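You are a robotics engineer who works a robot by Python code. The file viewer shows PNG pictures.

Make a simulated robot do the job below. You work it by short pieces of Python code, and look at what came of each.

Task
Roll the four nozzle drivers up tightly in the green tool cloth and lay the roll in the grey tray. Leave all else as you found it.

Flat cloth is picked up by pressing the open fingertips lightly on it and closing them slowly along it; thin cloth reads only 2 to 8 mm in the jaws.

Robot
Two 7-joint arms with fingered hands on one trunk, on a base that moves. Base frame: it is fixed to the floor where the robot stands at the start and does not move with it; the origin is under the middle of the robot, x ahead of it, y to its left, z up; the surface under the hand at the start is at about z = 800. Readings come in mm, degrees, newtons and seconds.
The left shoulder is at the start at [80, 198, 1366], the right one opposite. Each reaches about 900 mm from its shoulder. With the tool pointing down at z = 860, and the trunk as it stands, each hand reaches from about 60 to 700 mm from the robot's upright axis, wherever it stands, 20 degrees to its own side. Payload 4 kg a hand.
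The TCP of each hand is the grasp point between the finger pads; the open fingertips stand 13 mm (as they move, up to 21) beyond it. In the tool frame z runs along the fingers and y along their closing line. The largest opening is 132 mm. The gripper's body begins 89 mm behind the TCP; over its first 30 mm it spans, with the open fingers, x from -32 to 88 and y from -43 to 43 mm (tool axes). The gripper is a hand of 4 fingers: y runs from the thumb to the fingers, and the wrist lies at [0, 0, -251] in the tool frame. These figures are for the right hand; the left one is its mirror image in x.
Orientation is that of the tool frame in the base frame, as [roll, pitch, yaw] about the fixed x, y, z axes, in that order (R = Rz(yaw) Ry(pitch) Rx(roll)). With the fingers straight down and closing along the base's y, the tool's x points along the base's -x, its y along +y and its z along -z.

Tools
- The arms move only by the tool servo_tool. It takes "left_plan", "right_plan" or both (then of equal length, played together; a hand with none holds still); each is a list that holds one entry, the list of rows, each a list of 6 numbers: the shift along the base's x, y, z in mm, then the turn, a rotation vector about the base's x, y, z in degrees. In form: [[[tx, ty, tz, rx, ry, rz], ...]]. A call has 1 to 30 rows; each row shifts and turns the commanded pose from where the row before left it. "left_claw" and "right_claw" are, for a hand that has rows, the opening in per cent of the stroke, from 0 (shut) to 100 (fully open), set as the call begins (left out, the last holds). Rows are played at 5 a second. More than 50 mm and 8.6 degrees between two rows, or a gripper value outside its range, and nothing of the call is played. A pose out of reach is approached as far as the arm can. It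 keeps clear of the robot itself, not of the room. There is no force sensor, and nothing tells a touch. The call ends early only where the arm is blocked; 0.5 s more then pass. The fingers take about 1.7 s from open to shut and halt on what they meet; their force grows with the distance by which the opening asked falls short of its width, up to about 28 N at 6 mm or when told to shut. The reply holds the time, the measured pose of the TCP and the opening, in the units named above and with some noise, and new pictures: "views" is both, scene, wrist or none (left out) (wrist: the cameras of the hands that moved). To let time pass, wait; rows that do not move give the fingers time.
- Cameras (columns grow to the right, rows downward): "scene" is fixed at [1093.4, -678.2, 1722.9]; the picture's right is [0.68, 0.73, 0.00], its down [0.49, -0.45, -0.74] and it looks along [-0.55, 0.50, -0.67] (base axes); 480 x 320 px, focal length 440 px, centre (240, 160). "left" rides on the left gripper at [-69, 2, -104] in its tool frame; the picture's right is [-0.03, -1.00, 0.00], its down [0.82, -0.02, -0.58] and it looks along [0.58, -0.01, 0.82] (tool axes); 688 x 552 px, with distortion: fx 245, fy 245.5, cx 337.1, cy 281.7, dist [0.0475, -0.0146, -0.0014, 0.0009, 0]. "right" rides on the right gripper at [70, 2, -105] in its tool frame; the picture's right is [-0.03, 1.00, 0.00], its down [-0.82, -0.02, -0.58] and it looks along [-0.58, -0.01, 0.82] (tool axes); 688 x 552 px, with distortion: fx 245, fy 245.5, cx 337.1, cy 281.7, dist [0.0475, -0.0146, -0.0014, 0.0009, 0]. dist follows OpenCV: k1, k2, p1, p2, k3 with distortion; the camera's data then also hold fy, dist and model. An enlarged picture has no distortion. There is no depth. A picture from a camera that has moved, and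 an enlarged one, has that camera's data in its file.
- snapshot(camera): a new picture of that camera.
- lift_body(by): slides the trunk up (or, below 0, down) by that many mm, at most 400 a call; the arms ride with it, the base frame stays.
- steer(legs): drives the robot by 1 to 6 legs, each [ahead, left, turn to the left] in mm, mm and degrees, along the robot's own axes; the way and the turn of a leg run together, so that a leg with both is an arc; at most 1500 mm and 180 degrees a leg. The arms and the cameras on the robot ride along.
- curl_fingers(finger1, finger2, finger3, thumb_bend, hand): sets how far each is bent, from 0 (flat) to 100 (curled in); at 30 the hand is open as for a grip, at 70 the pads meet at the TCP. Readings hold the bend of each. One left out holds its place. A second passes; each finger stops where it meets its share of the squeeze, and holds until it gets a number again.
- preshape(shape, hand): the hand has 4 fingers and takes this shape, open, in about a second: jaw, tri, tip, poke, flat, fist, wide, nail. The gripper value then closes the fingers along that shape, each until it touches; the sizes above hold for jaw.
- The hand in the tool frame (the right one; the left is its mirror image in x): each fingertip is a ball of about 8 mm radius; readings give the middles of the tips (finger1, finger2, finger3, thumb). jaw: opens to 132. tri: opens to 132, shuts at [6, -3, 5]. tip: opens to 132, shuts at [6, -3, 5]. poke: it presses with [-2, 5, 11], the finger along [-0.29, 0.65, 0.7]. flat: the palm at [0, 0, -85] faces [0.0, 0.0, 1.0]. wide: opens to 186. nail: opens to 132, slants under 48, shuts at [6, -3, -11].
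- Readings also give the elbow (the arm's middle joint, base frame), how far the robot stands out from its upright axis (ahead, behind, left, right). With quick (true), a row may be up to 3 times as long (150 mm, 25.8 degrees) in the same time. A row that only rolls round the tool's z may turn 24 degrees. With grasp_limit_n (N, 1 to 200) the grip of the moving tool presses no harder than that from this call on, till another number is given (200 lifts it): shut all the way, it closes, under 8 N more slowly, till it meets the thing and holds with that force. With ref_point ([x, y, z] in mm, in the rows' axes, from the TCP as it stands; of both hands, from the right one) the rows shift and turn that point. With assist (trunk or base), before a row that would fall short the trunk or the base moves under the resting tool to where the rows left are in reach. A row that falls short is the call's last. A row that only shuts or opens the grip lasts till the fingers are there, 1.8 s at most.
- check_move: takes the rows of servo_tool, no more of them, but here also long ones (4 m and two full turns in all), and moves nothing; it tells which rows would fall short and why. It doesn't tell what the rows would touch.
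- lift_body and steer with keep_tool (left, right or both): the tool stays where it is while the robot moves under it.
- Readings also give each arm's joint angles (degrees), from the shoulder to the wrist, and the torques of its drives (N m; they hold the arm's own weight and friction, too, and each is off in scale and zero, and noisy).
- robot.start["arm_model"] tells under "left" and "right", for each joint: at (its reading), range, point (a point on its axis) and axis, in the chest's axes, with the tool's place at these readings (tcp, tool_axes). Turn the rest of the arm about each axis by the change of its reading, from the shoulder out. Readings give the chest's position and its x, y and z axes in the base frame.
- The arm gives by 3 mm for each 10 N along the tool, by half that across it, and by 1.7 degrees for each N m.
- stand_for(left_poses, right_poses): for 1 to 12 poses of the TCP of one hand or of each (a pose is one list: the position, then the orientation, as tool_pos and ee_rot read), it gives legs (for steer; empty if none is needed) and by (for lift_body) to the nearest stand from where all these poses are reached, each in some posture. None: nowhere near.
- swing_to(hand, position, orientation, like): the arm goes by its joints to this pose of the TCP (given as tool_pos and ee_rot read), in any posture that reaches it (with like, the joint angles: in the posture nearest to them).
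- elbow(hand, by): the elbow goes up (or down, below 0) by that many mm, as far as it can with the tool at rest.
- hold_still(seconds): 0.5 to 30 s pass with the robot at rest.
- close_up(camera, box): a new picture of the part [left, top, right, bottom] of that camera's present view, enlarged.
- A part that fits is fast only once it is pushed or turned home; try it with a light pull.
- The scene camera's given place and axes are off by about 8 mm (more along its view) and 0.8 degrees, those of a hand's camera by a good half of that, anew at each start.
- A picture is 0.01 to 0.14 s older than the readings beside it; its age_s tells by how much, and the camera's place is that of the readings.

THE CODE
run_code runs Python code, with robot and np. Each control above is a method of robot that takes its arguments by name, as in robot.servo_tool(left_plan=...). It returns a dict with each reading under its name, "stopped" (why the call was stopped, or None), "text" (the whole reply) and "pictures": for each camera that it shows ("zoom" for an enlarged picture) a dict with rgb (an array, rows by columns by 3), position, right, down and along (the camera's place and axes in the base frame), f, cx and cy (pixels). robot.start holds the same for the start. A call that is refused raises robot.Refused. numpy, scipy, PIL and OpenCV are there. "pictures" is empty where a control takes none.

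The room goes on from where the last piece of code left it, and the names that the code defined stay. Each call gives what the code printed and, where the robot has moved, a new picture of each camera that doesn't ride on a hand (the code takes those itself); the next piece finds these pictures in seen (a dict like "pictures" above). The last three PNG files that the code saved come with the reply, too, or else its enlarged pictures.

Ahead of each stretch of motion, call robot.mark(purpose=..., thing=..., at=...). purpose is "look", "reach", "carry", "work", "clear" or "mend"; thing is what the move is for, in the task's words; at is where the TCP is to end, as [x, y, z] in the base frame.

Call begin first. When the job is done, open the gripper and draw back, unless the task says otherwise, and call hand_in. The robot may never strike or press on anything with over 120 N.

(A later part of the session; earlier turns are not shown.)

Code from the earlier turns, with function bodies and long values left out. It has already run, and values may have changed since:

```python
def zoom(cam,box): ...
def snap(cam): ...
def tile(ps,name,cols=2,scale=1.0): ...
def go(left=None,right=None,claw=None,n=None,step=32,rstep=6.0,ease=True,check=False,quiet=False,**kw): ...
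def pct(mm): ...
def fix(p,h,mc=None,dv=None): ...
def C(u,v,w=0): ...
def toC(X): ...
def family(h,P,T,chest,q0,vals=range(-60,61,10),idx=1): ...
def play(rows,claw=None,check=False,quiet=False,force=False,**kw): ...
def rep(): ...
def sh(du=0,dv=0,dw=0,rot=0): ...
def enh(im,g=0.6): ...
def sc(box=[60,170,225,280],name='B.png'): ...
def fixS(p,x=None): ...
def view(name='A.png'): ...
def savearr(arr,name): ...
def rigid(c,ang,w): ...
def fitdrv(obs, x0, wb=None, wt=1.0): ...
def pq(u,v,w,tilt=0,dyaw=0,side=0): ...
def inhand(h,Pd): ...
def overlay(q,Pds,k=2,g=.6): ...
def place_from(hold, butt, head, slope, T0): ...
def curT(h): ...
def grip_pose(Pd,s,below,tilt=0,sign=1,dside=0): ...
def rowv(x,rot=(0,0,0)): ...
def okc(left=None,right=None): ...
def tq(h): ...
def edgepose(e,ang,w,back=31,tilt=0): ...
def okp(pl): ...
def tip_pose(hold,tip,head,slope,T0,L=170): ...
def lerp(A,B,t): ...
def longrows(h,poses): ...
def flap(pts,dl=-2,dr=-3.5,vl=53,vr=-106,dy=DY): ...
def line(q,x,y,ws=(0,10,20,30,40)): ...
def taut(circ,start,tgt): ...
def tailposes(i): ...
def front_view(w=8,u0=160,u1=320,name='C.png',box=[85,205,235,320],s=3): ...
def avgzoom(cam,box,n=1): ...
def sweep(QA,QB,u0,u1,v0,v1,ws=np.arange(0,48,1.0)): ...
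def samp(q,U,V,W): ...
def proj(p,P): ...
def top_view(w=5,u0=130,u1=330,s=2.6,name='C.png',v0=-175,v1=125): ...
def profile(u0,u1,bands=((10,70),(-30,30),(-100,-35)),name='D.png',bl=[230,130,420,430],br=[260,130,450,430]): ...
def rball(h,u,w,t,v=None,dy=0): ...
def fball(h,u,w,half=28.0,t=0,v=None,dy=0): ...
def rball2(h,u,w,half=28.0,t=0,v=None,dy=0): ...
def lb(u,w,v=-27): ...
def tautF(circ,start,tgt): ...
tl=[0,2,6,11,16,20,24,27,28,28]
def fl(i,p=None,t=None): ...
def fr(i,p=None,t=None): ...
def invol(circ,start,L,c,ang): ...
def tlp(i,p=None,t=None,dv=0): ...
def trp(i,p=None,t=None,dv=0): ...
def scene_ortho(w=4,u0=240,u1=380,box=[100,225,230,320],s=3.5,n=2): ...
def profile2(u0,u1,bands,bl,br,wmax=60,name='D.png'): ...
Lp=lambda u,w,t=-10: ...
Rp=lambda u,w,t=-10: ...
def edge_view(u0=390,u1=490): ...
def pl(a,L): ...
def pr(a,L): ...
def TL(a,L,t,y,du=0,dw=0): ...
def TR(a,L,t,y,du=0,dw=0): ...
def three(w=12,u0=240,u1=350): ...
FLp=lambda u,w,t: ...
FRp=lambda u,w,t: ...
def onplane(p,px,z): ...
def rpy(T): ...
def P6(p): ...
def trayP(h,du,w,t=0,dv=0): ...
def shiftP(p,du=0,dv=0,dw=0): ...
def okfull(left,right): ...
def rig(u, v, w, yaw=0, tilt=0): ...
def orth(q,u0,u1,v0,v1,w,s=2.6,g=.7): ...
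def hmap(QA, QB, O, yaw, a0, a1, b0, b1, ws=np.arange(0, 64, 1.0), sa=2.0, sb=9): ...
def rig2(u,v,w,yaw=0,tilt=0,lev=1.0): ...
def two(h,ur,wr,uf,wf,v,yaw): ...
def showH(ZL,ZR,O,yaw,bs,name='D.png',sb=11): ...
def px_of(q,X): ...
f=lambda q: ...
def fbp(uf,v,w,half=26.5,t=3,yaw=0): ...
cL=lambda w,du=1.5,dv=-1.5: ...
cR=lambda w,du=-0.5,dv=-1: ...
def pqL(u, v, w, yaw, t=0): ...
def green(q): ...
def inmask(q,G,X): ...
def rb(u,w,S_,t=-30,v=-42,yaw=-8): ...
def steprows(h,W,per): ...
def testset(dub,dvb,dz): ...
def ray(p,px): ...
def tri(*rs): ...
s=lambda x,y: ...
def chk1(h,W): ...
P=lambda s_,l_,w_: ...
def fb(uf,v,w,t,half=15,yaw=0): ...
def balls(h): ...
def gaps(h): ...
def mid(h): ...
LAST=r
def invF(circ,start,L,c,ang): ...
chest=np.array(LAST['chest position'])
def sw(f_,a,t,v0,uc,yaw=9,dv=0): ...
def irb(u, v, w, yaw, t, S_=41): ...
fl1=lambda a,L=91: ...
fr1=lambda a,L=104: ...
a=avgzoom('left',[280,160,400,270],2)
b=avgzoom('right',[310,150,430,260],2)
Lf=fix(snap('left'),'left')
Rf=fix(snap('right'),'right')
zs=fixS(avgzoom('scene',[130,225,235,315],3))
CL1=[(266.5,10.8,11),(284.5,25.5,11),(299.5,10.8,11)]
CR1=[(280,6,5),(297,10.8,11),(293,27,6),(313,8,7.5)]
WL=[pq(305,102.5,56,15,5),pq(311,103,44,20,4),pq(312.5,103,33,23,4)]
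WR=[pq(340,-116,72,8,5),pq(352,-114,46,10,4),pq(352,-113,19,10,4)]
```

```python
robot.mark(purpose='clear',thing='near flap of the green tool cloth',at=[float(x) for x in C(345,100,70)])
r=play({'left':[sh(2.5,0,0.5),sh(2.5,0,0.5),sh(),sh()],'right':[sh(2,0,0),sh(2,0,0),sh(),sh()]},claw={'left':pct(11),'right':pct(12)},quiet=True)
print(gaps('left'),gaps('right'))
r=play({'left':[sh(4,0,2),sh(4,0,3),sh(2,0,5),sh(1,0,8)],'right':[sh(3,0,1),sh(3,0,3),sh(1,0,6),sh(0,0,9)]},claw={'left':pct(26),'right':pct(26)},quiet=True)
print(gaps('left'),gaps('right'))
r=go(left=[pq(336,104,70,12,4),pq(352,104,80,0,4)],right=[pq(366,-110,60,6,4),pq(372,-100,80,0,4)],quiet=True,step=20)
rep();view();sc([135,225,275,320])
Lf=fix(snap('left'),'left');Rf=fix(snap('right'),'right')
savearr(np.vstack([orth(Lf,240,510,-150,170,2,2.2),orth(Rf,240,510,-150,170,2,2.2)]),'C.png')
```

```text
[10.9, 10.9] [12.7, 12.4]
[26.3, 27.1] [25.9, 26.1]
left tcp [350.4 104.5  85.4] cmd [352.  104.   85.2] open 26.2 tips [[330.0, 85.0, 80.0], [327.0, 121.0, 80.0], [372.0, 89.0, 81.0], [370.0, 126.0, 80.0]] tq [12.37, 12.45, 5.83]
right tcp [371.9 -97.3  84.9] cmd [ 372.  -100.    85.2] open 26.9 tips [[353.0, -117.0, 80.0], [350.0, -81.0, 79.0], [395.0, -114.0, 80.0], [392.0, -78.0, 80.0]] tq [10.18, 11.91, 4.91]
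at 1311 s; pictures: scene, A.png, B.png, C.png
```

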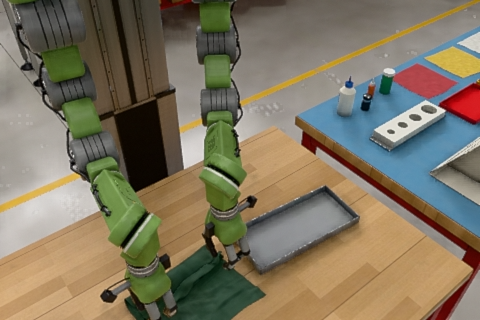

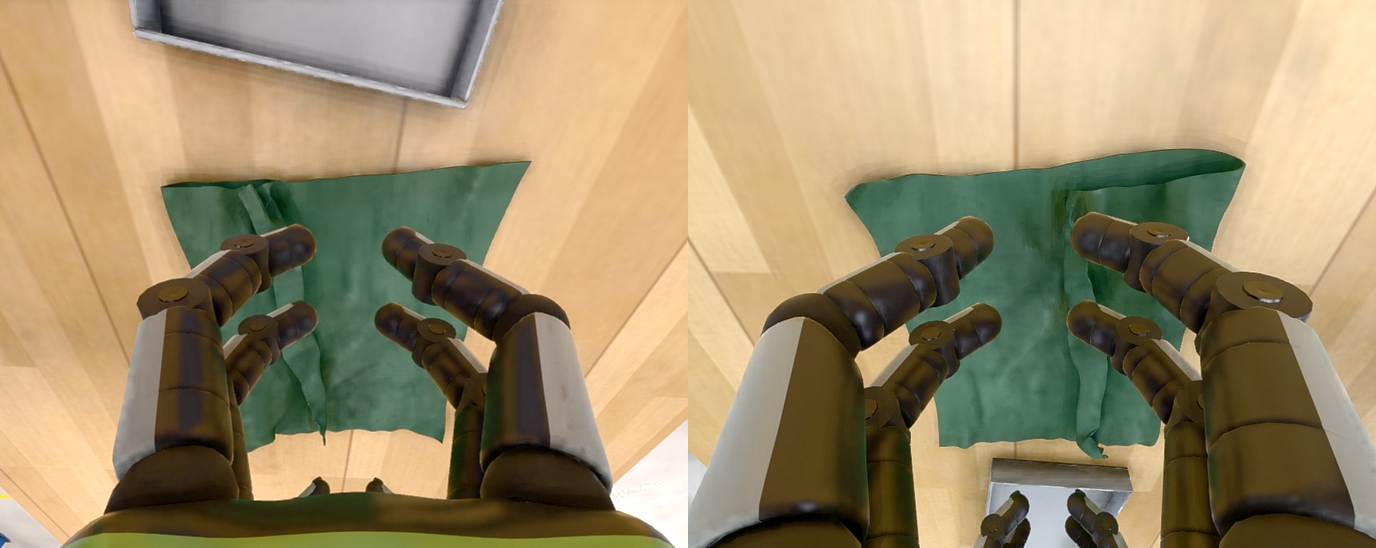

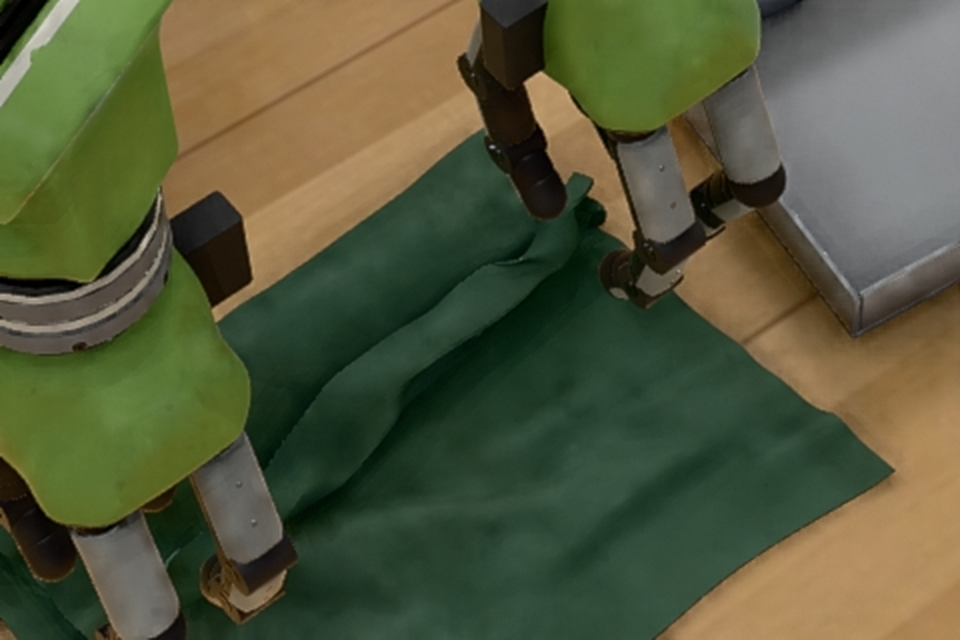

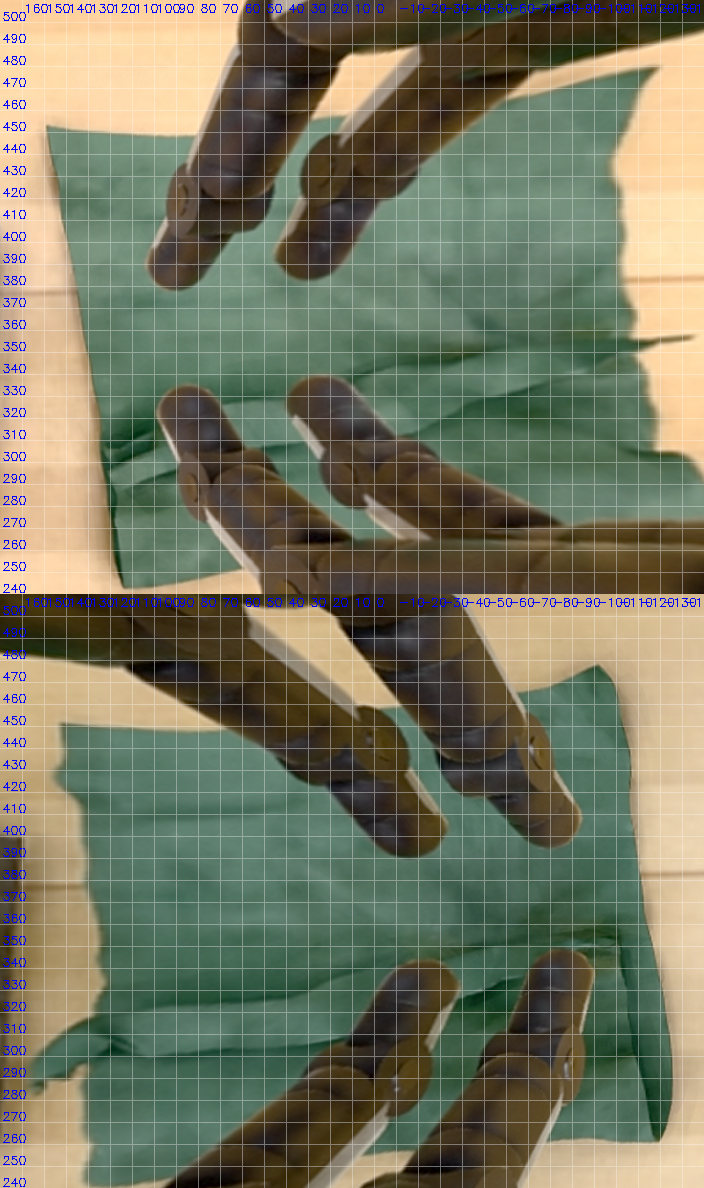

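```python
robot.mark(purpose='reach',thing='far edge of the green tool cloth',at=[float(x) for x in C(430,82,12)])
WL=[pq(405,92,66,0,2),pq(430,82,40,0,1)];WR=[pq(420,-65,66,0,6),pq(444,-50,40,0,7)]
print(okc(WL+[pq(430,82,5,0,1)],WR+[pq(444,-50,5,0,7)]))
r=go(left=WL,right=WR,claw={'left':pct(24),'right':pct(24)},quiet=True,step=24)
rep();view()
Lf=fix(snap('left'),'left');Rf=fix(snap('right'),'right')
savearr(np.vstack([orth(Lf,400,500,-130,170,1,3.4),orth(Rf,400,500,-130,170,1,3.4)]),'C.png')
ZL=fix(avgzoom('left',[40,130,300,480],3),'left');ZR=fix(avgzoom('right',[380,110,650,480],3),'right')
showH(ZL,ZR,(295,0),4.5,[100,80,60,40,20,0,-30,-60,-85],sb=9)
```

```text
ok
left tcp [428.6  83.5  45.6] cmd [430.   82.   45.2] open 24.8 tips [[409.0, 64.0, 40.0], [409.0, 101.0, 41.0], [449.0, 65.0, 40.0], [449.0, 103.0, 41.0]] tq [17.06, 12.21, 5.41]
right tcp [442.6 -47.9  45.1] cmd [444.  -50.   45.2] open 23.2 tips [[421.0, -32.0, 40.0], [426.0, -68.0, 41.0], [460.0, -27.0, 40.0], [465.0, -63.0, 41.0]] tq [13.67, 11.67, 5.47]
at 1313 s; pictures: scene, A.png, C.png, D.png
```

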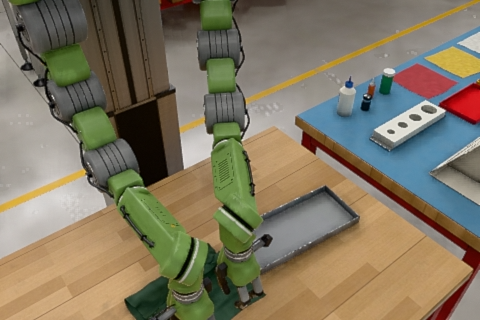

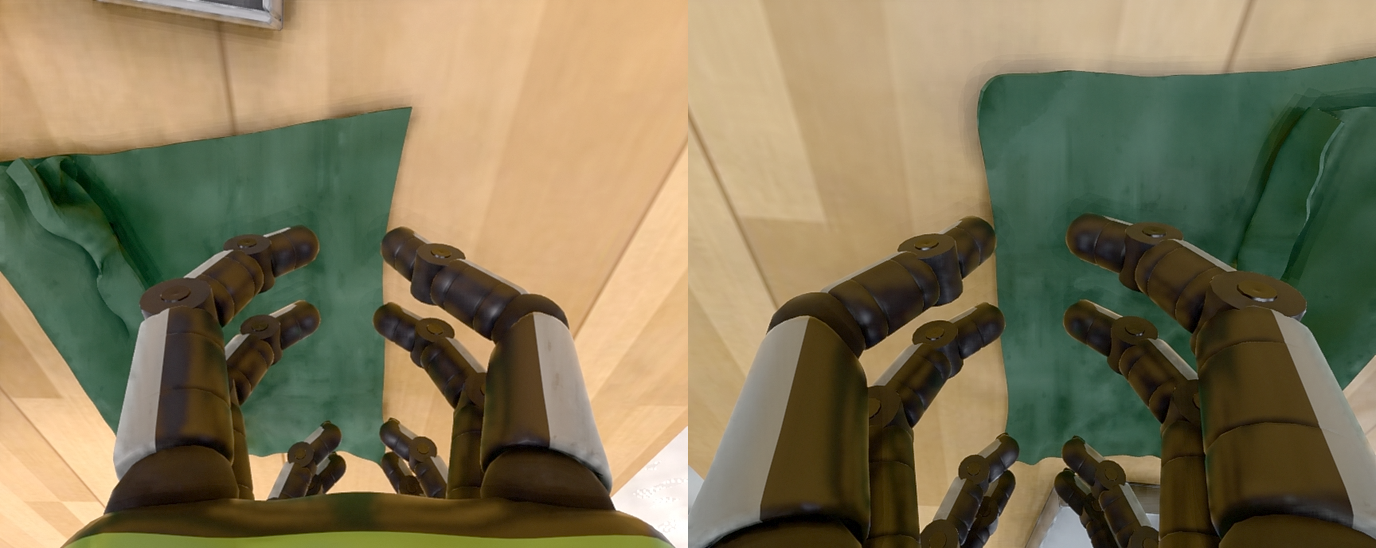

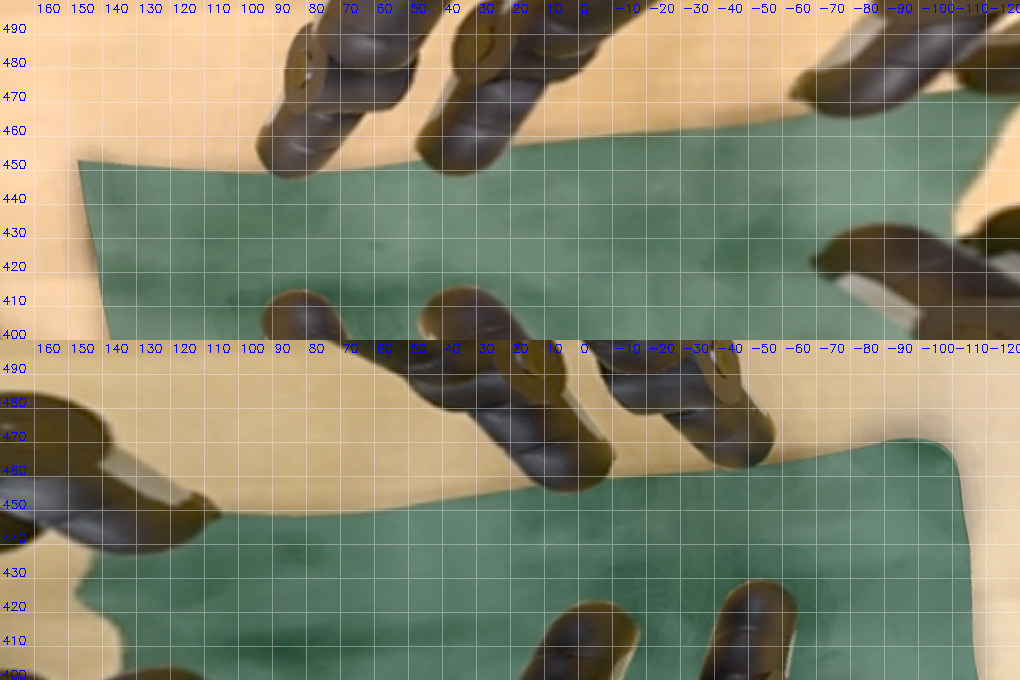

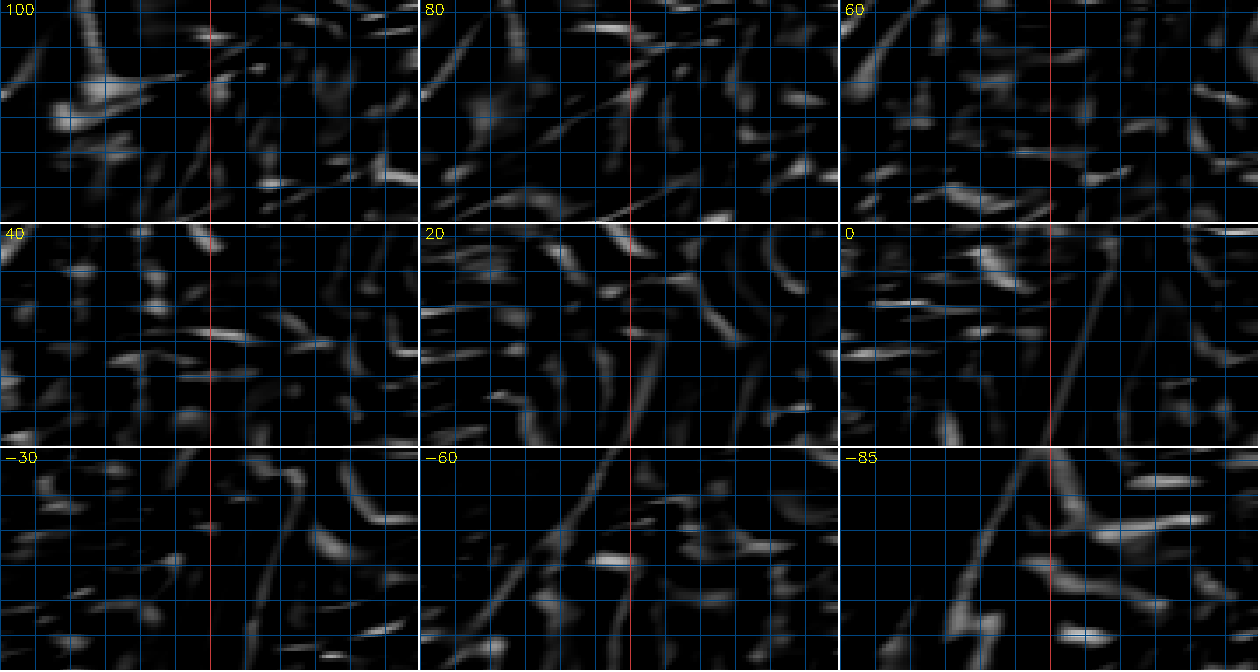

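```python
r=go(left=[pq(427.5,82,5.2,0,2)],right=[pq(442.5,-50,5.5,0,7)],quiet=True,step=12)
rep();a0=zoom('left',[280,190,410,350]);b0=zoom('right',[280,190,410,350])
robot.mark(purpose='work',thing='pinch the far edge of the green tool cloth',at=[float(x) for x in C(422,82,12)])
rows=[sh(-3),sh(-3)]+[sh()]*5
r=play({'left':rows,'right':rows},claw={'left':0,'right':0},quiet=True,grasp_limit_n=14)
rep();print(gaps('left'),gaps('right'))
a=avgzoom('left',[280,190,410,350],2);b=avgzoom('right',[280,190,410,350],2)
tile([enh(q['rgb'],.6) for q in (a0,b0,a,b)],'A.png')
```

```text
left tcp [426.6  81.1  14.7] cmd [427.5  82.   10.4] open 25.0 tips [[408.0, 62.0, 9.0], [407.0, 98.0, 9.0], [447.0, 64.0, 10.0], [446.0, 101.0, 10.0]] tq [13.98, 9.39, 3.62]
right tcp [443.9 -48.   13.6] cmd [442.5 -50.   10.7] open 24.1 tips [[422.0, -32.0, 8.0], [427.0, -68.0, 9.0], [462.0, -27.0, 9.0], [466.0, -63.0, 9.0]] tq [11.39, 9.71, 3.13]
left tcp [421.3  79.1  15.8] cmd [421.5  82.   10.4] open 1.3 tips [[412.0, 98.0, 11.0], [415.0, 61.0, 11.0], [430.0, 62.0, 10.0], [427.0, 97.0, 12.0]] tq [13.27, 9.4, 3.1]
right tcp [440.7 -47.5  15.5] cmd [436.5 -50.   10.7] open 0.0 tips [[434.0, -66.0, 10.0], [430.0, -31.0, 10.0], [445.0, -29.0, 9.0], [448.0, -64.0, 8.0]] tq [8.73, 8.4, 2.9]
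[-0.8, -0.5] [-2.2, -1.0]
at 1316 s; pictures: scene, A.png
```

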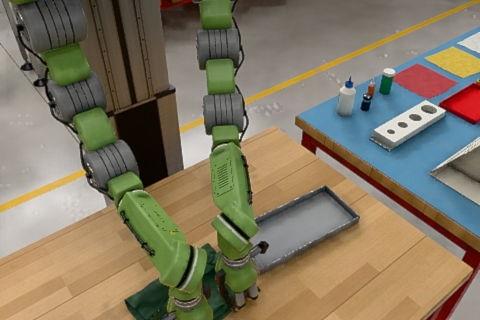

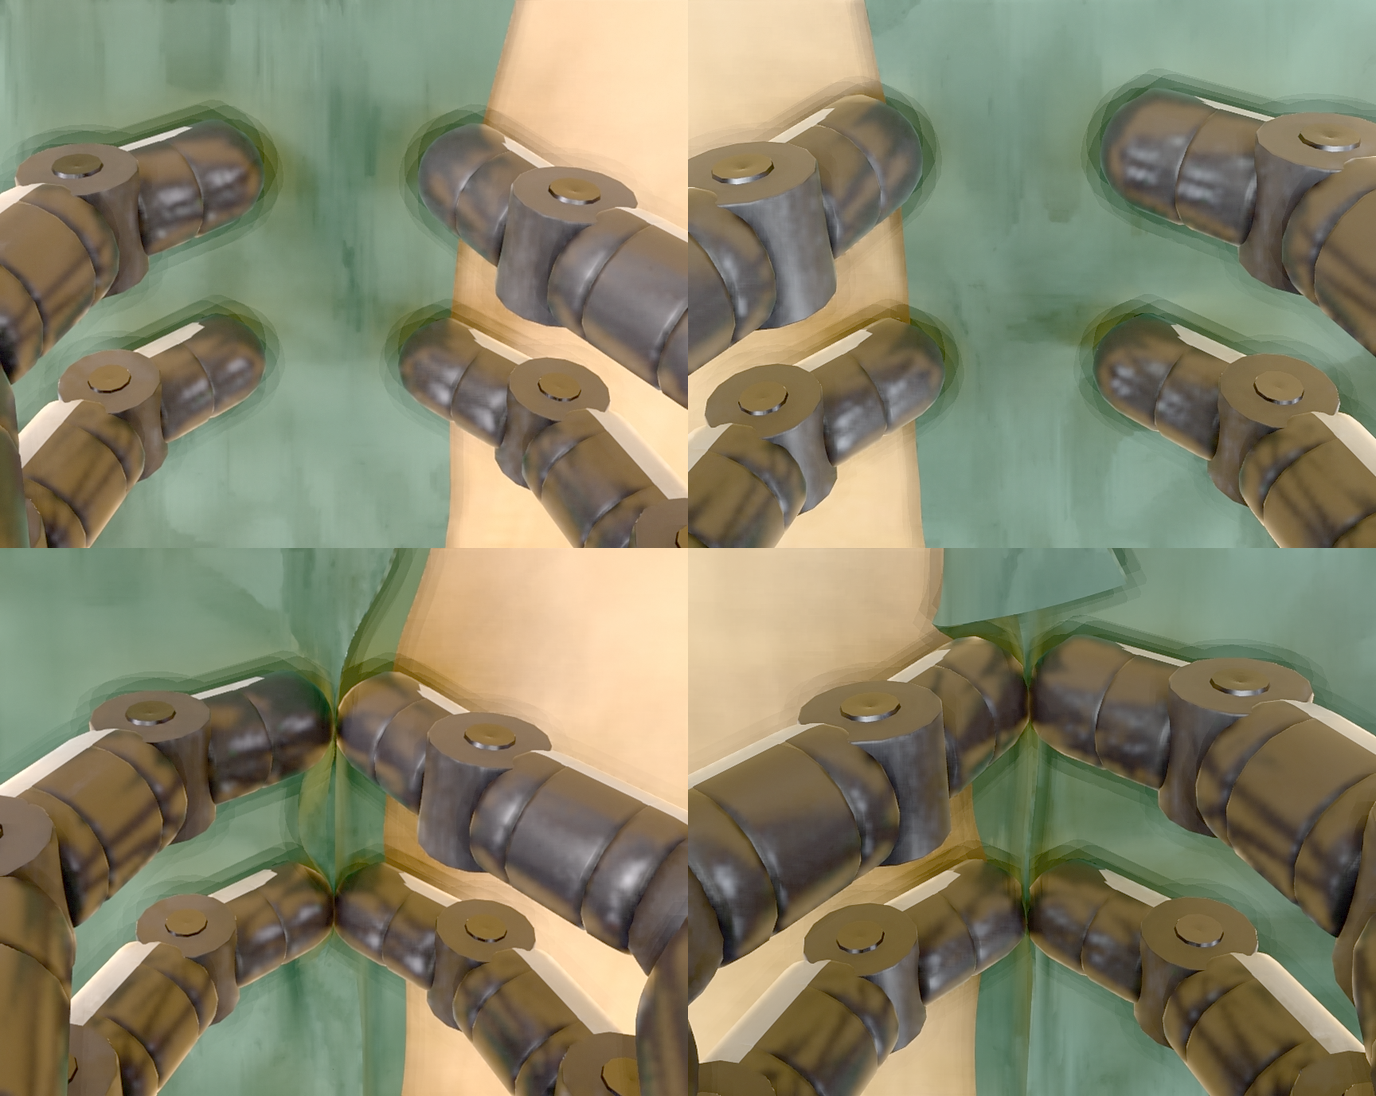

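```python
robot.mark(purpose='work',thing='wrap the tail of the green tool cloth over the nozzle drivers',at=[float(x) for x in C(243,62,16)])
r=go(left=[pq(420,81,20,0,3),pq(414,80,42,0,4)],right=[pq(436,-50,20,0,7),pq(430,-51,42,0,6)],quiet=True,step=12)
rep();print(gaps('left'),gaps('right'))
view()
Lf=fix(snap('left'),'left');Rf=fix(snap('right'),'right')
savearr(np.vstack([orth(Lf,230,450,-150,170,8,2.4),orth(Rf,230,450,-150,170,8,2.4)]),'C.png')
```

```text
left tcp [413.2  80.7  48.1] cmd [414.   80.   47.2] open 1.4 tips [[403.0, 99.0, 44.0], [408.0, 62.0, 43.0], [423.0, 64.0, 42.0], [418.0, 99.0, 44.0]] tq [15.11, 12.02, 5.35]
right tcp [430.1 -49.   45.6] cmd [430.  -51.   47.2] open 0.0 tips [[423.0, -67.0, 40.0], [419.0, -32.0, 40.0], [434.0, -31.0, 39.0], [437.0, -66.0, 38.0]] tq [13.4, 11.97, 5.5]
[-0.8, -0.5] [-2.2, -1.0]
at 1318 s; pictures: scene, A.png, C.png
```

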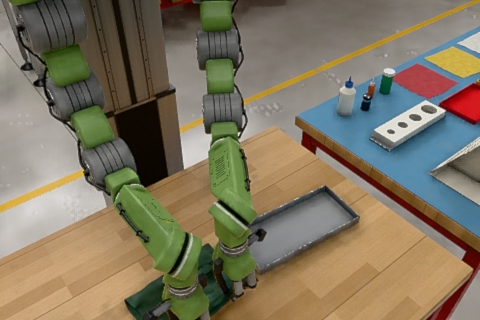

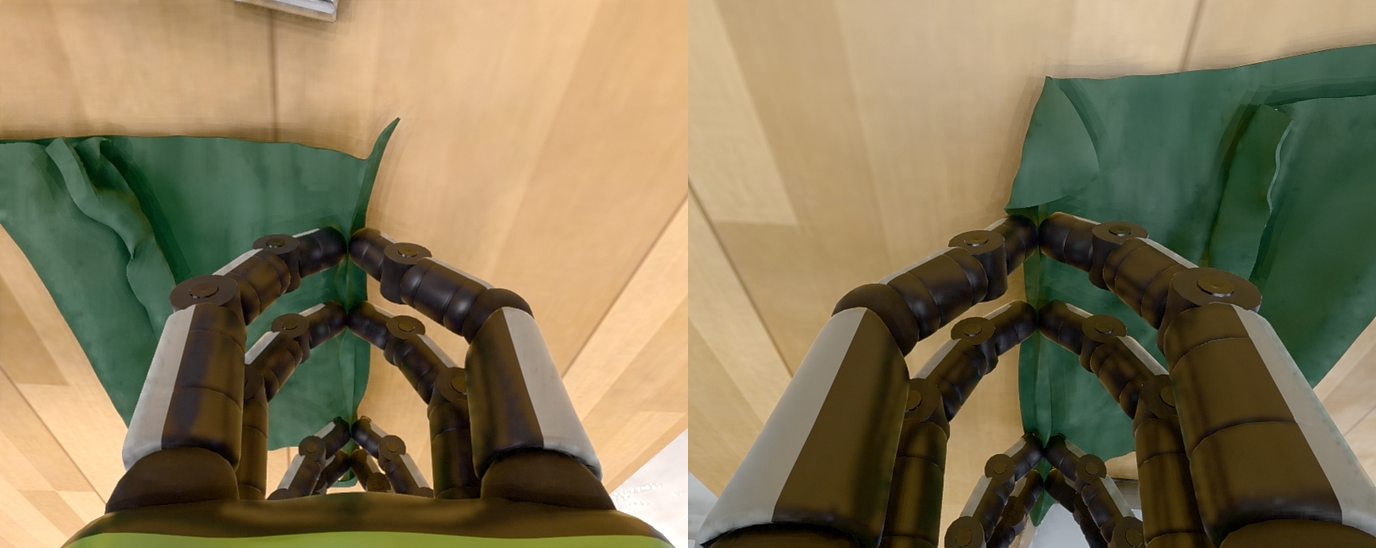

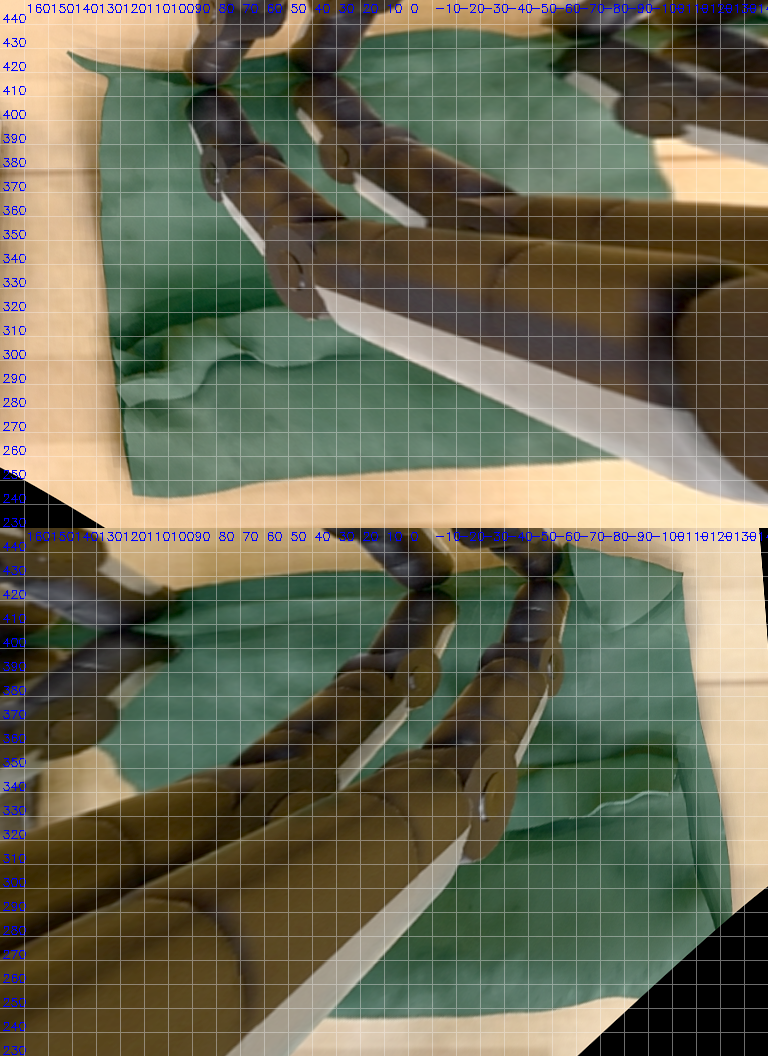

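```python
CL2=[(304,11,12.5),(304,21,12),(287,25.5,13.5),(269,11,13.5)]
CR2=[(316,8,8),(311,20,12),(299,11,13),(295,27,9),(282,6,7),(274,9,10)]
pl=lambda a,L=122: invol(CL2,(304,0),L,(287,12),a)
pr=lambda a,L=126: invol(CR2,(316,0),L,(299,12),a)
for a in (15,30,45,60,75,90,105,120,135,150,160,170,178): print(a,pl(a).round(1),pr(a).round(1))
def tl(a,t,L=122,yaw=4.5):
    p=pl(a,L);return pq(p[0]+1,80+(p[0]-414)*np.tan(np.radians(6)),p[1],t,yaw)
def tr(a,t,L=126,yaw=4.5):
    p=pr(a,L);return pq(p[0]-0.5,-51+(p[0]-430)*np.tan(np.radians(6.5)),p[1]+1,t,yaw)
WL=[tl(a,t) for a,t in ((28,0),(45,0),(62,0),(80,-2),(97,-4))];WR=[tr(a,t) for a,t in ((28,0),(45,0),(62,0),(80,-2),(97,-4))]
print(okc(WL,WR))
chest=np.array(LAST['chest position'])
for a,t in ((97,-4),(120,-8),(150,-14),(176,-16)): print('--',a,np.round(toC(tr(a,t)[0])));family('right',*tr(a,t),chest,LAST['right_joint angles'],range(-50,1,10))
```

```text
15 [416.3  46.6] [432.5  47.8]
30 [397.7  75.9] [414.1  78.4]
45 [372.5  97.5] [388.6 101.6]
60 [343.6 110.1] [359.  115.9]
75 [314.2 113.6] [328.3 121.4]
90 [287.  108.9] [299.  118.5]
105 [264.2  97.2] [273.3 108. ]
120 [247.1  81. ] [252.9  91.9]
135 [236.3  62.7] [238.7  72.3]
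150 [231.5  44.1] [230.7  51.4]
160 [231.7  32.1] [229.   37.5]
170 [234.2  21.3] [230.   24.2]
Traceback (most recent call last):
  File "code516", line 5, in <module>
    for a in (15,30,45,60,75,90,105,120,135,150,160,170,178): print(a,pl(a).round(1),pr(a).round(1))
                                                                                     ~~^^^
  File "code516", line 4, in <lambda>
    pr=lambda a,L=126: invol(CR2,(316,0),L,(299,12),a)
                       ~~~~~^^^^^^^^^^^^^^^^^^^^^^^^^^
  File "code275", line 7, in invol
    r=brentq(f,33,160);return np.array(c)+r*d
  File "code275", line 6, in <lambda>
    f=lambda r: taut(circ,start,np.array(c)+r*d)-L
                ~~~~~~~~~~~~~~~~~~~~~~~~~~~~~~~~^~
TypeError: unsupported operand type(s) for -: 'NoneType' and 'int'
at 1318 s; pictures: none, as the robot has not moved
```

```python
def tl(a,t,L=122,yaw=4.5):
    p=pl(a,L);return pq(p[0]+1,80+(p[0]-414)*np.tan(np.radians(6)),p[1],t,yaw)
def tr(a,t,L=126,yaw=4.5):
    p=pr(a,L);return pq(p[0]-0.5,-51+(p[0]-430)*np.tan(np.radians(6.5)),p[1]+1,t,yaw)
WL=[tl(a,t) for a,t in ((28,0),(45,0),(62,0),(80,-2),(97,-4))];WR=[tr(a,t) for a,t in ((28,0),(45,0),(62,0),(80,-2),(97,-4))]
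print(okc(WL,WR))
chest=np.array(LAST['chest position']);print(chest,LAST['right_joint angles'])
for a,t in ((97,-4),(120,-8),(150,-14),(172,-16)): print('--',a,np.round(toC(tr(a,t)[0])));family('right',*tr(a,t),chest,LAST['right_joint angles'],range(-50,1,10))
```

```text
ok
[ 158.5 -183.4 1362.2] [1.6, 6.7, 31.2, 61.5, 137.6, 123.0, -49.3]
-- 97 [286. -67. 121.]
-50 [  6. -50.  83.  71. 137. 124. -53.] [[92, -362, 1254], [212, -385, 1133], [314, -404, 1122], [511, -441, 1172]]
-40 [  6. -40.  66.  84. 130. 135. -59.] [[113, -366, 1234], [218, -386, 1099], [320, -405, 1100], [511, -441, 1172]]
-30 [  6. -30.  50.  96. 122. 146. -67.] [[136, -371, 1217], [226, -388, 1071], [328, -407, 1081], [511, -441, 1172]]
-20 [  6. -20.  33. 107. 113. 157. -77.] [[162, -376, 1205], [234, -389, 1049], [335, -408, 1067], [511, -441, 1172]]
-- 120 [252. -71.  98.]
-50 [  8. -50.  63.  93. 140. 121. -53.] [[93, -358, 1254], [164, -374, 1099], [265, -397, 1091], [460, -441, 1147]]
-40 [  8. -40.  47. 104. 135. 129. -58.] [[114, -362, 1234], [170, -375, 1072], [271, -398, 1073], [460, -441, 1147]]
-30 [  8. -30.  31. 114. 130. 137. -63.] [[137, -368, 1217], [176, -376, 1050], [277, -399, 1059], [460, -441, 1147]]
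-20 [  8. -20.  14. 124. 125. 143. -67.] [[163, -373, 1205], [181, -378, 1034], [282, -401, 1049], [460, -441, 1147]]
-10 [  8. -10.  -4. 134. 122. 147. -70.] [[191, -380, 1197], [185, -379, 1026], [285, -401, 1043], [460, -441, 1147]]
0 [  8.  -0. -24. 144. 123. 146. -69.] [[219, -386, 1195], [184, -378, 1027], [284, -401, 1044], [460, -441, 1147]]
-- 150 [229. -74.  57.]
-50 [ 11. -50.  45. 105. 151. 105. -47.] [[95, -351, 1254], [116, -357, 1084], [215, -385, 1065], [411, -441, 1102]]
-40 [ 11. -40.  29. 115. 148. 110. -50.] [[115, -357, 1234], [118, -358, 1062], [218, -386, 1051], [411, -441, 1102]]
-30 [ 11. -30.  12. 125. 146. 115. -52.] [[138, -363, 1217], [121, -358, 1046], [220, -387, 1040], [411, -441, 1102]]
-20 [ 11. -20.  -7. 135. 144. 117. -53.] [[164, -371, 1205], [122, -359, 1039], [222, -387, 1035], [411, -441, 1102]]
-10 [ 11. -10. -26. 144. 145. 116. -52.] [[190, -378, 1197], [122, -359, 1041], [222, -387, 1037], [412, -441, 1102]]
-- 172 [229. -74.  28.]
-50 [ 11. -50.  42. 102. 156.  94. -44.] [[95, -350, 1254], [108, -354, 1083], [204, -382, 1054], [402, -441, 1069]]
-40 [ 11. -40.  25. 113. 154.  99. -45.] [[115, -356, 1234], [108, -353, 1062], [205, -382, 1040], [402, -441, 1069]]
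-30 [ 11. -30.   7. 123. 152. 103. -47.] [[138, -362, 1217], [109, -354, 1048], [207, -383, 1031], [402, -441, 1069]]
-20 [ 11. -20. -12. 133. 151. 104. -47.] [[164, -370, 1205], [109, -354, 1043], [208, -383, 1027], [402, -441, 1069]]
at 1318 s; pictures: scene
```

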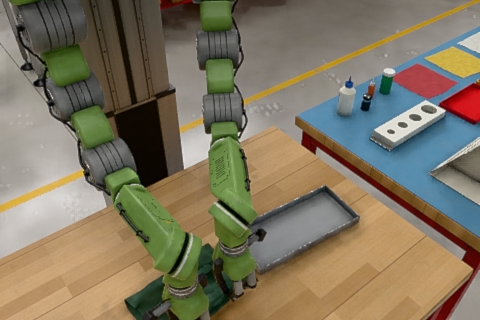

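```python
r=go(left=WL,right=WR,quiet=True,step=20)
rep();print(gaps('left'),gaps('right'),LAST['right_joint angles'])
view();sc([115,205,265,320])
Lf=fix(snap('left'),'left');Rf=fix(snap('right'),'right')
savearr(np.vstack([orth(Lf,220,370,-150,170,10,2.8),orth(Rf,220,370,-150,170,10,2.8)]),'C.png')
```

```text
left tcp [275.3  66.  110.5] cmd [276.3  65.4 109.4] open 1.4 tips [[270.0, 48.0, 105.0], [265.0, 84.0, 105.0], [281.0, 84.0, 107.0], [285.0, 49.0, 105.0]] tq [9.04, 10.37, 4.46]
right tcp [285.9 -65.4 120.4] cmd [285.6 -67.4 120.6] open 0.0 tips [[279.0, -84.0, 114.0], [276.0, -48.0, 114.0], [293.0, -82.0, 114.0], [291.0, -47.0, 115.0]] tq [5.24, 11.29, 5.66]
[-0.8, -0.5] [-2.2, -1.0] [5.0, -32.4, 54.2, 92.7, 124.2, 143.3, -64.9]
at 1321 s; pictures: scene, A.png, B.png, C.png
```

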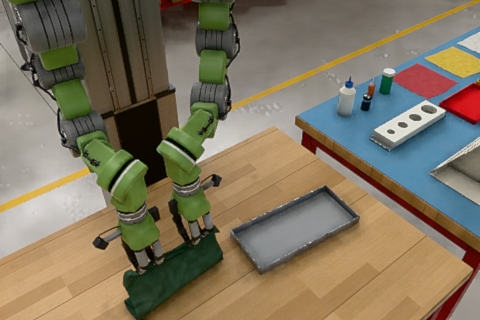

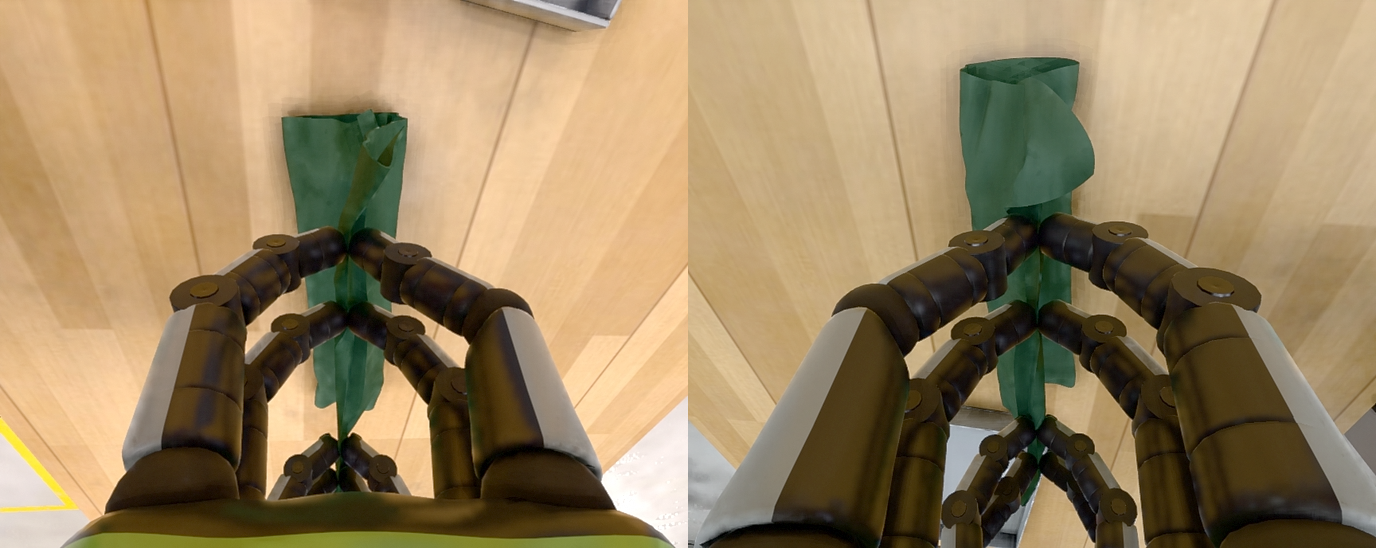

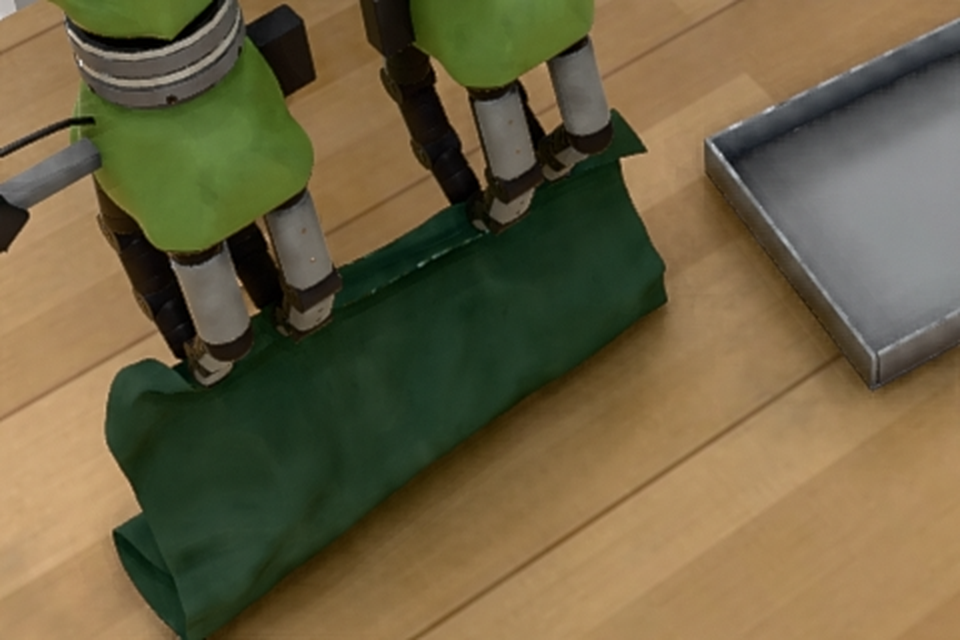

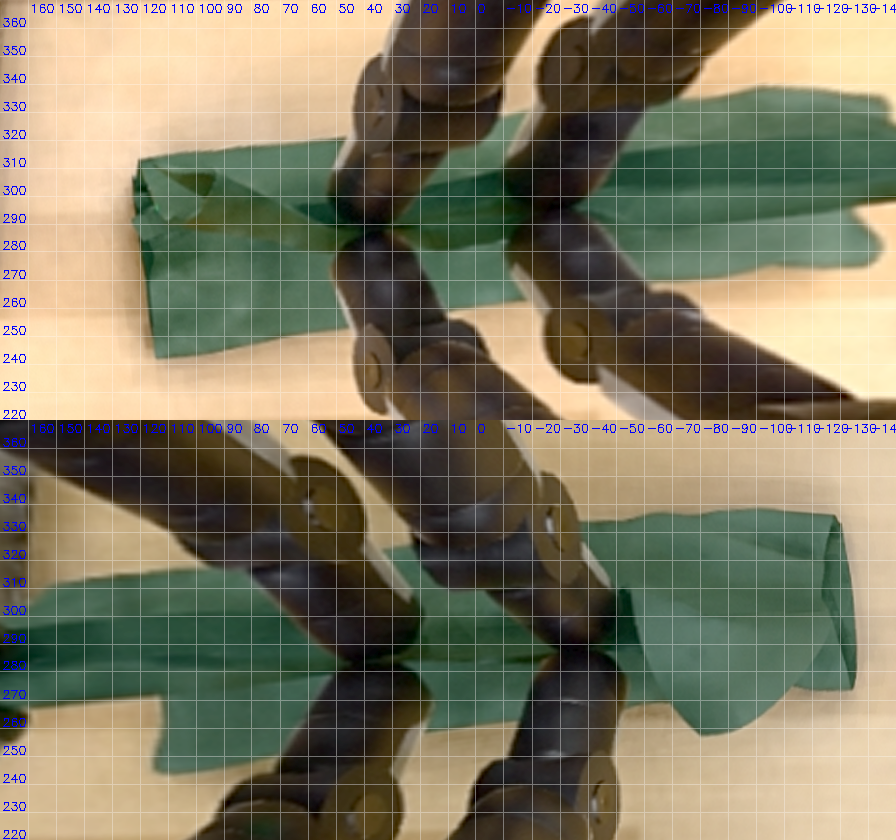

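```python
WL=[tl(a,t,L,6) for a,t,L in ((112,-6,123),(128,-9,123.5),(145,-12,124),(160,-14,124))]
WR=[tr(a,t,L,6) for a,t,L in ((112,-5,127),(128,-6,128),(145,-8,129),(160,-9,129))]
print([np.round(toC(w[0]),0).tolist() for w in WL]);print([np.round(toC(w[0]),0).tolist() for w in WR])
r=go(left=WL,right=WR,quiet=True,step=16)
rep();print(gaps('left'),gaps('right'),LAST['right_joint angles'])
view();sc([105,215,245,320])
Lf=fix(snap('left'),'left');Rf=fix(snap('right'),'right')
savearr(np.vstack([orth(Lf,200,350,-150,170,10,2.8),orth(Rf,200,350,-150,170,10,2.8)]),'C.png')
```

```text
[[256.0, 63.0, 96.0], [240.0, 62.0, 78.0], [231.0, 61.0, 57.0], [229.0, 60.0, 38.0]]
[[262.0, -70.0, 108.0], [242.0, -72.0, 90.0], [229.0, -74.0, 66.0], [225.0, -74.0, 45.0]]
left tcp [228.1  59.2  39.9] cmd [229.3  60.5  38. ] open 1.3 tips [[224.0, 41.0, 34.0], [218.0, 77.0, 33.0], [233.0, 77.0, 37.0], [239.0, 43.0, 36.0]] tq [4.89, 9.04, 4.99]
right tcp [224.2 -70.7  43.8] cmd [224.7 -74.3  44.7] open 0.0 tips [[215.0, -54.0, 37.0], [218.0, -89.0, 37.0], [232.0, -88.0, 37.0], [229.0, -52.0, 39.0]] tq [1.19, 7.66, 5.67]
[-0.8, -0.5] [-2.2, -1.0] [9.2, -38.5, 32.4, 109.5, 143.5, 116.3, -52.6]
at 1324 s; pictures: scene, A.png, B.png, C.png
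```

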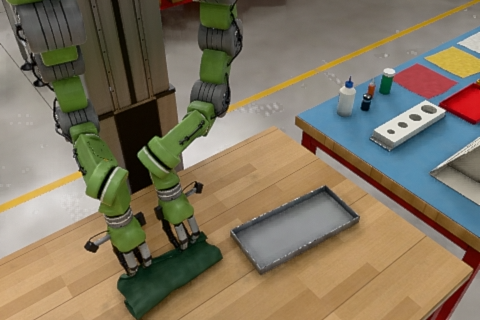

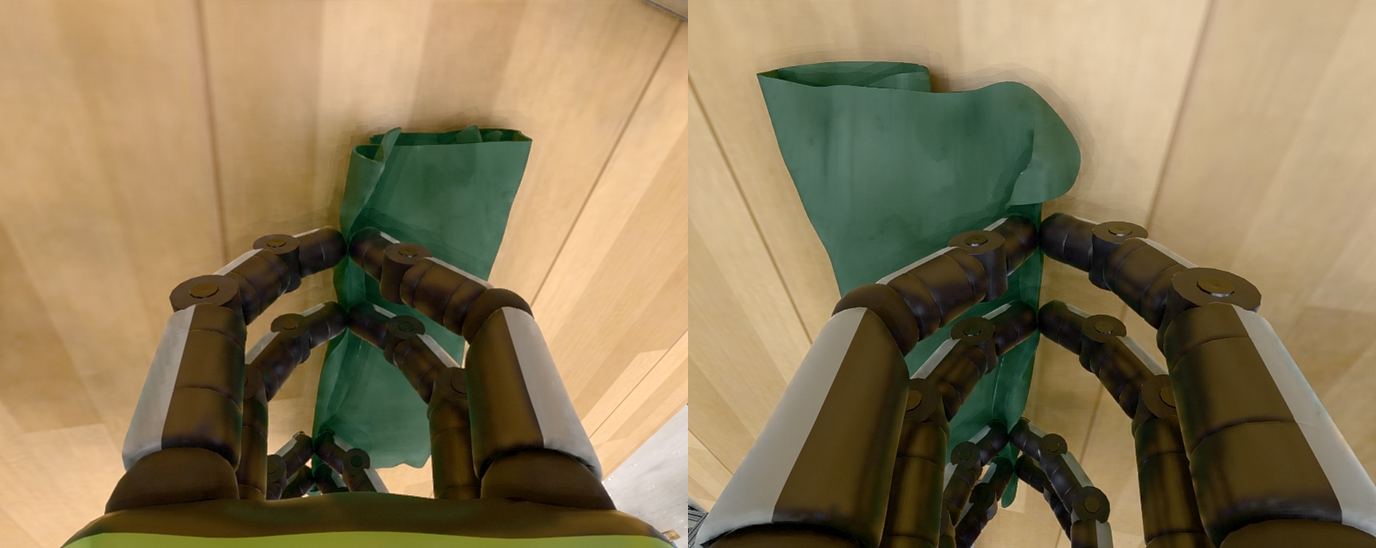

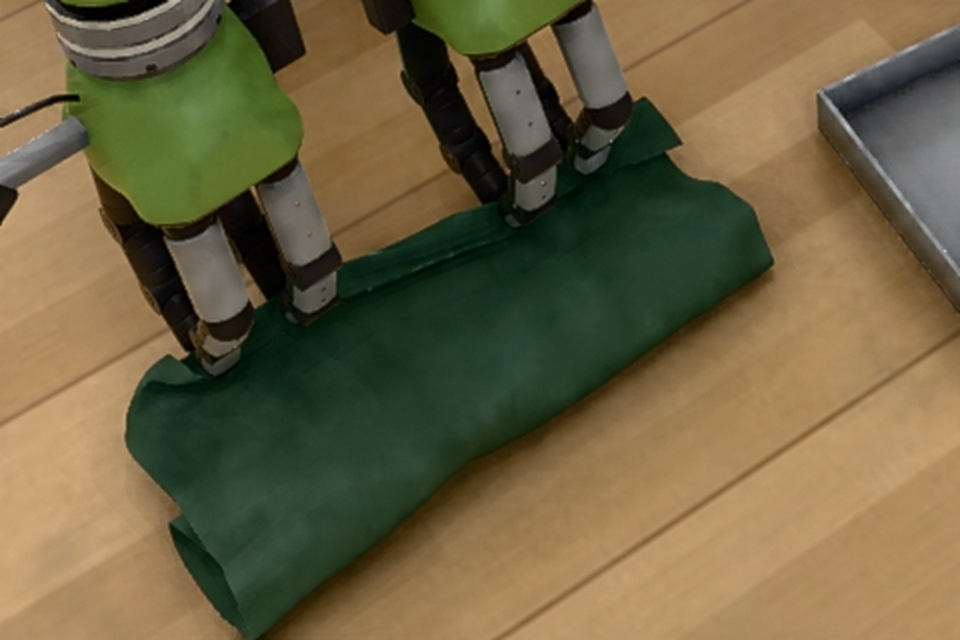

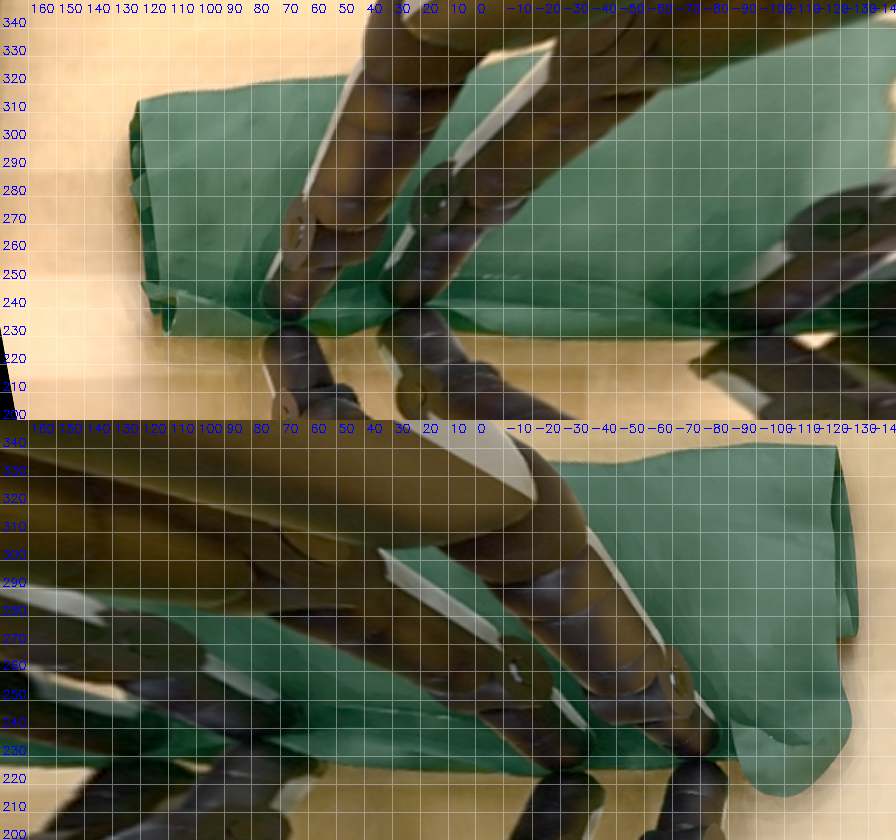

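```python
print(taut(CL2,(304,0),(229,35)),taut(CR2,(316,0),(223.5,38)))
for p in ((232,22),(235,13),(233,13)): print(p,round(taut(CL2,(304,0),p),1))
for p in ((225,24),(228,13),(230,13)): print(p,round(taut(CR2,(316,0),p),1))
r=go(left=[pq(233.5,60.5,22,-14,5),pq(236.5,61,12.5,-12,4)],right=[pq(226.5,-74,25,-9,5),pq(230.5,-73.5,13.5,-8,4)],quiet=True,step=9)
rep();print(gaps('left'),gaps('right'),LAST['right_joint angles'])
a=avgzoom('left',[270,120,480,420],2);b=avgzoom('right',[200,100,420,420],2)
tile([enh(q['rgb'],.6) for q in (a,b)],'A.png');sc([105,215,245,320])
```

```text
124.3768497877681 131.46697397224625
(232, 22) 123.9
(235, 13) 124.6
(233, 13) 126.4
(225, 24) 131.0
(228, 13) 130.8
(230, 13) 128.9
left tcp [232.5  60.8  19.3] cmd [235.4  60.9  17.6] open 1.3 tips [[223.0, 79.0, 13.0], [228.0, 42.0, 13.0], [243.0, 44.0, 15.0], [238.0, 79.0, 17.0]] tq [5.51, 8.72, 5.05]
right tcp [228.9 -71.4  18.7] cmd [229.8 -73.6  18.6] open 0.0 tips [[222.0, -90.0, 12.0], [220.0, -54.0, 12.0], [234.0, -53.0, 13.0], [236.0, -88.0, 12.0]] tq [0.35, 7.25, 5.66]
[-0.8, -0.5] [-2.2, -1.0] [8.2, -35.9, 29.3, 106.2, 145.3, 111.6, -47.8]
at 1326 s; pictures: scene, A.png, B.png
```

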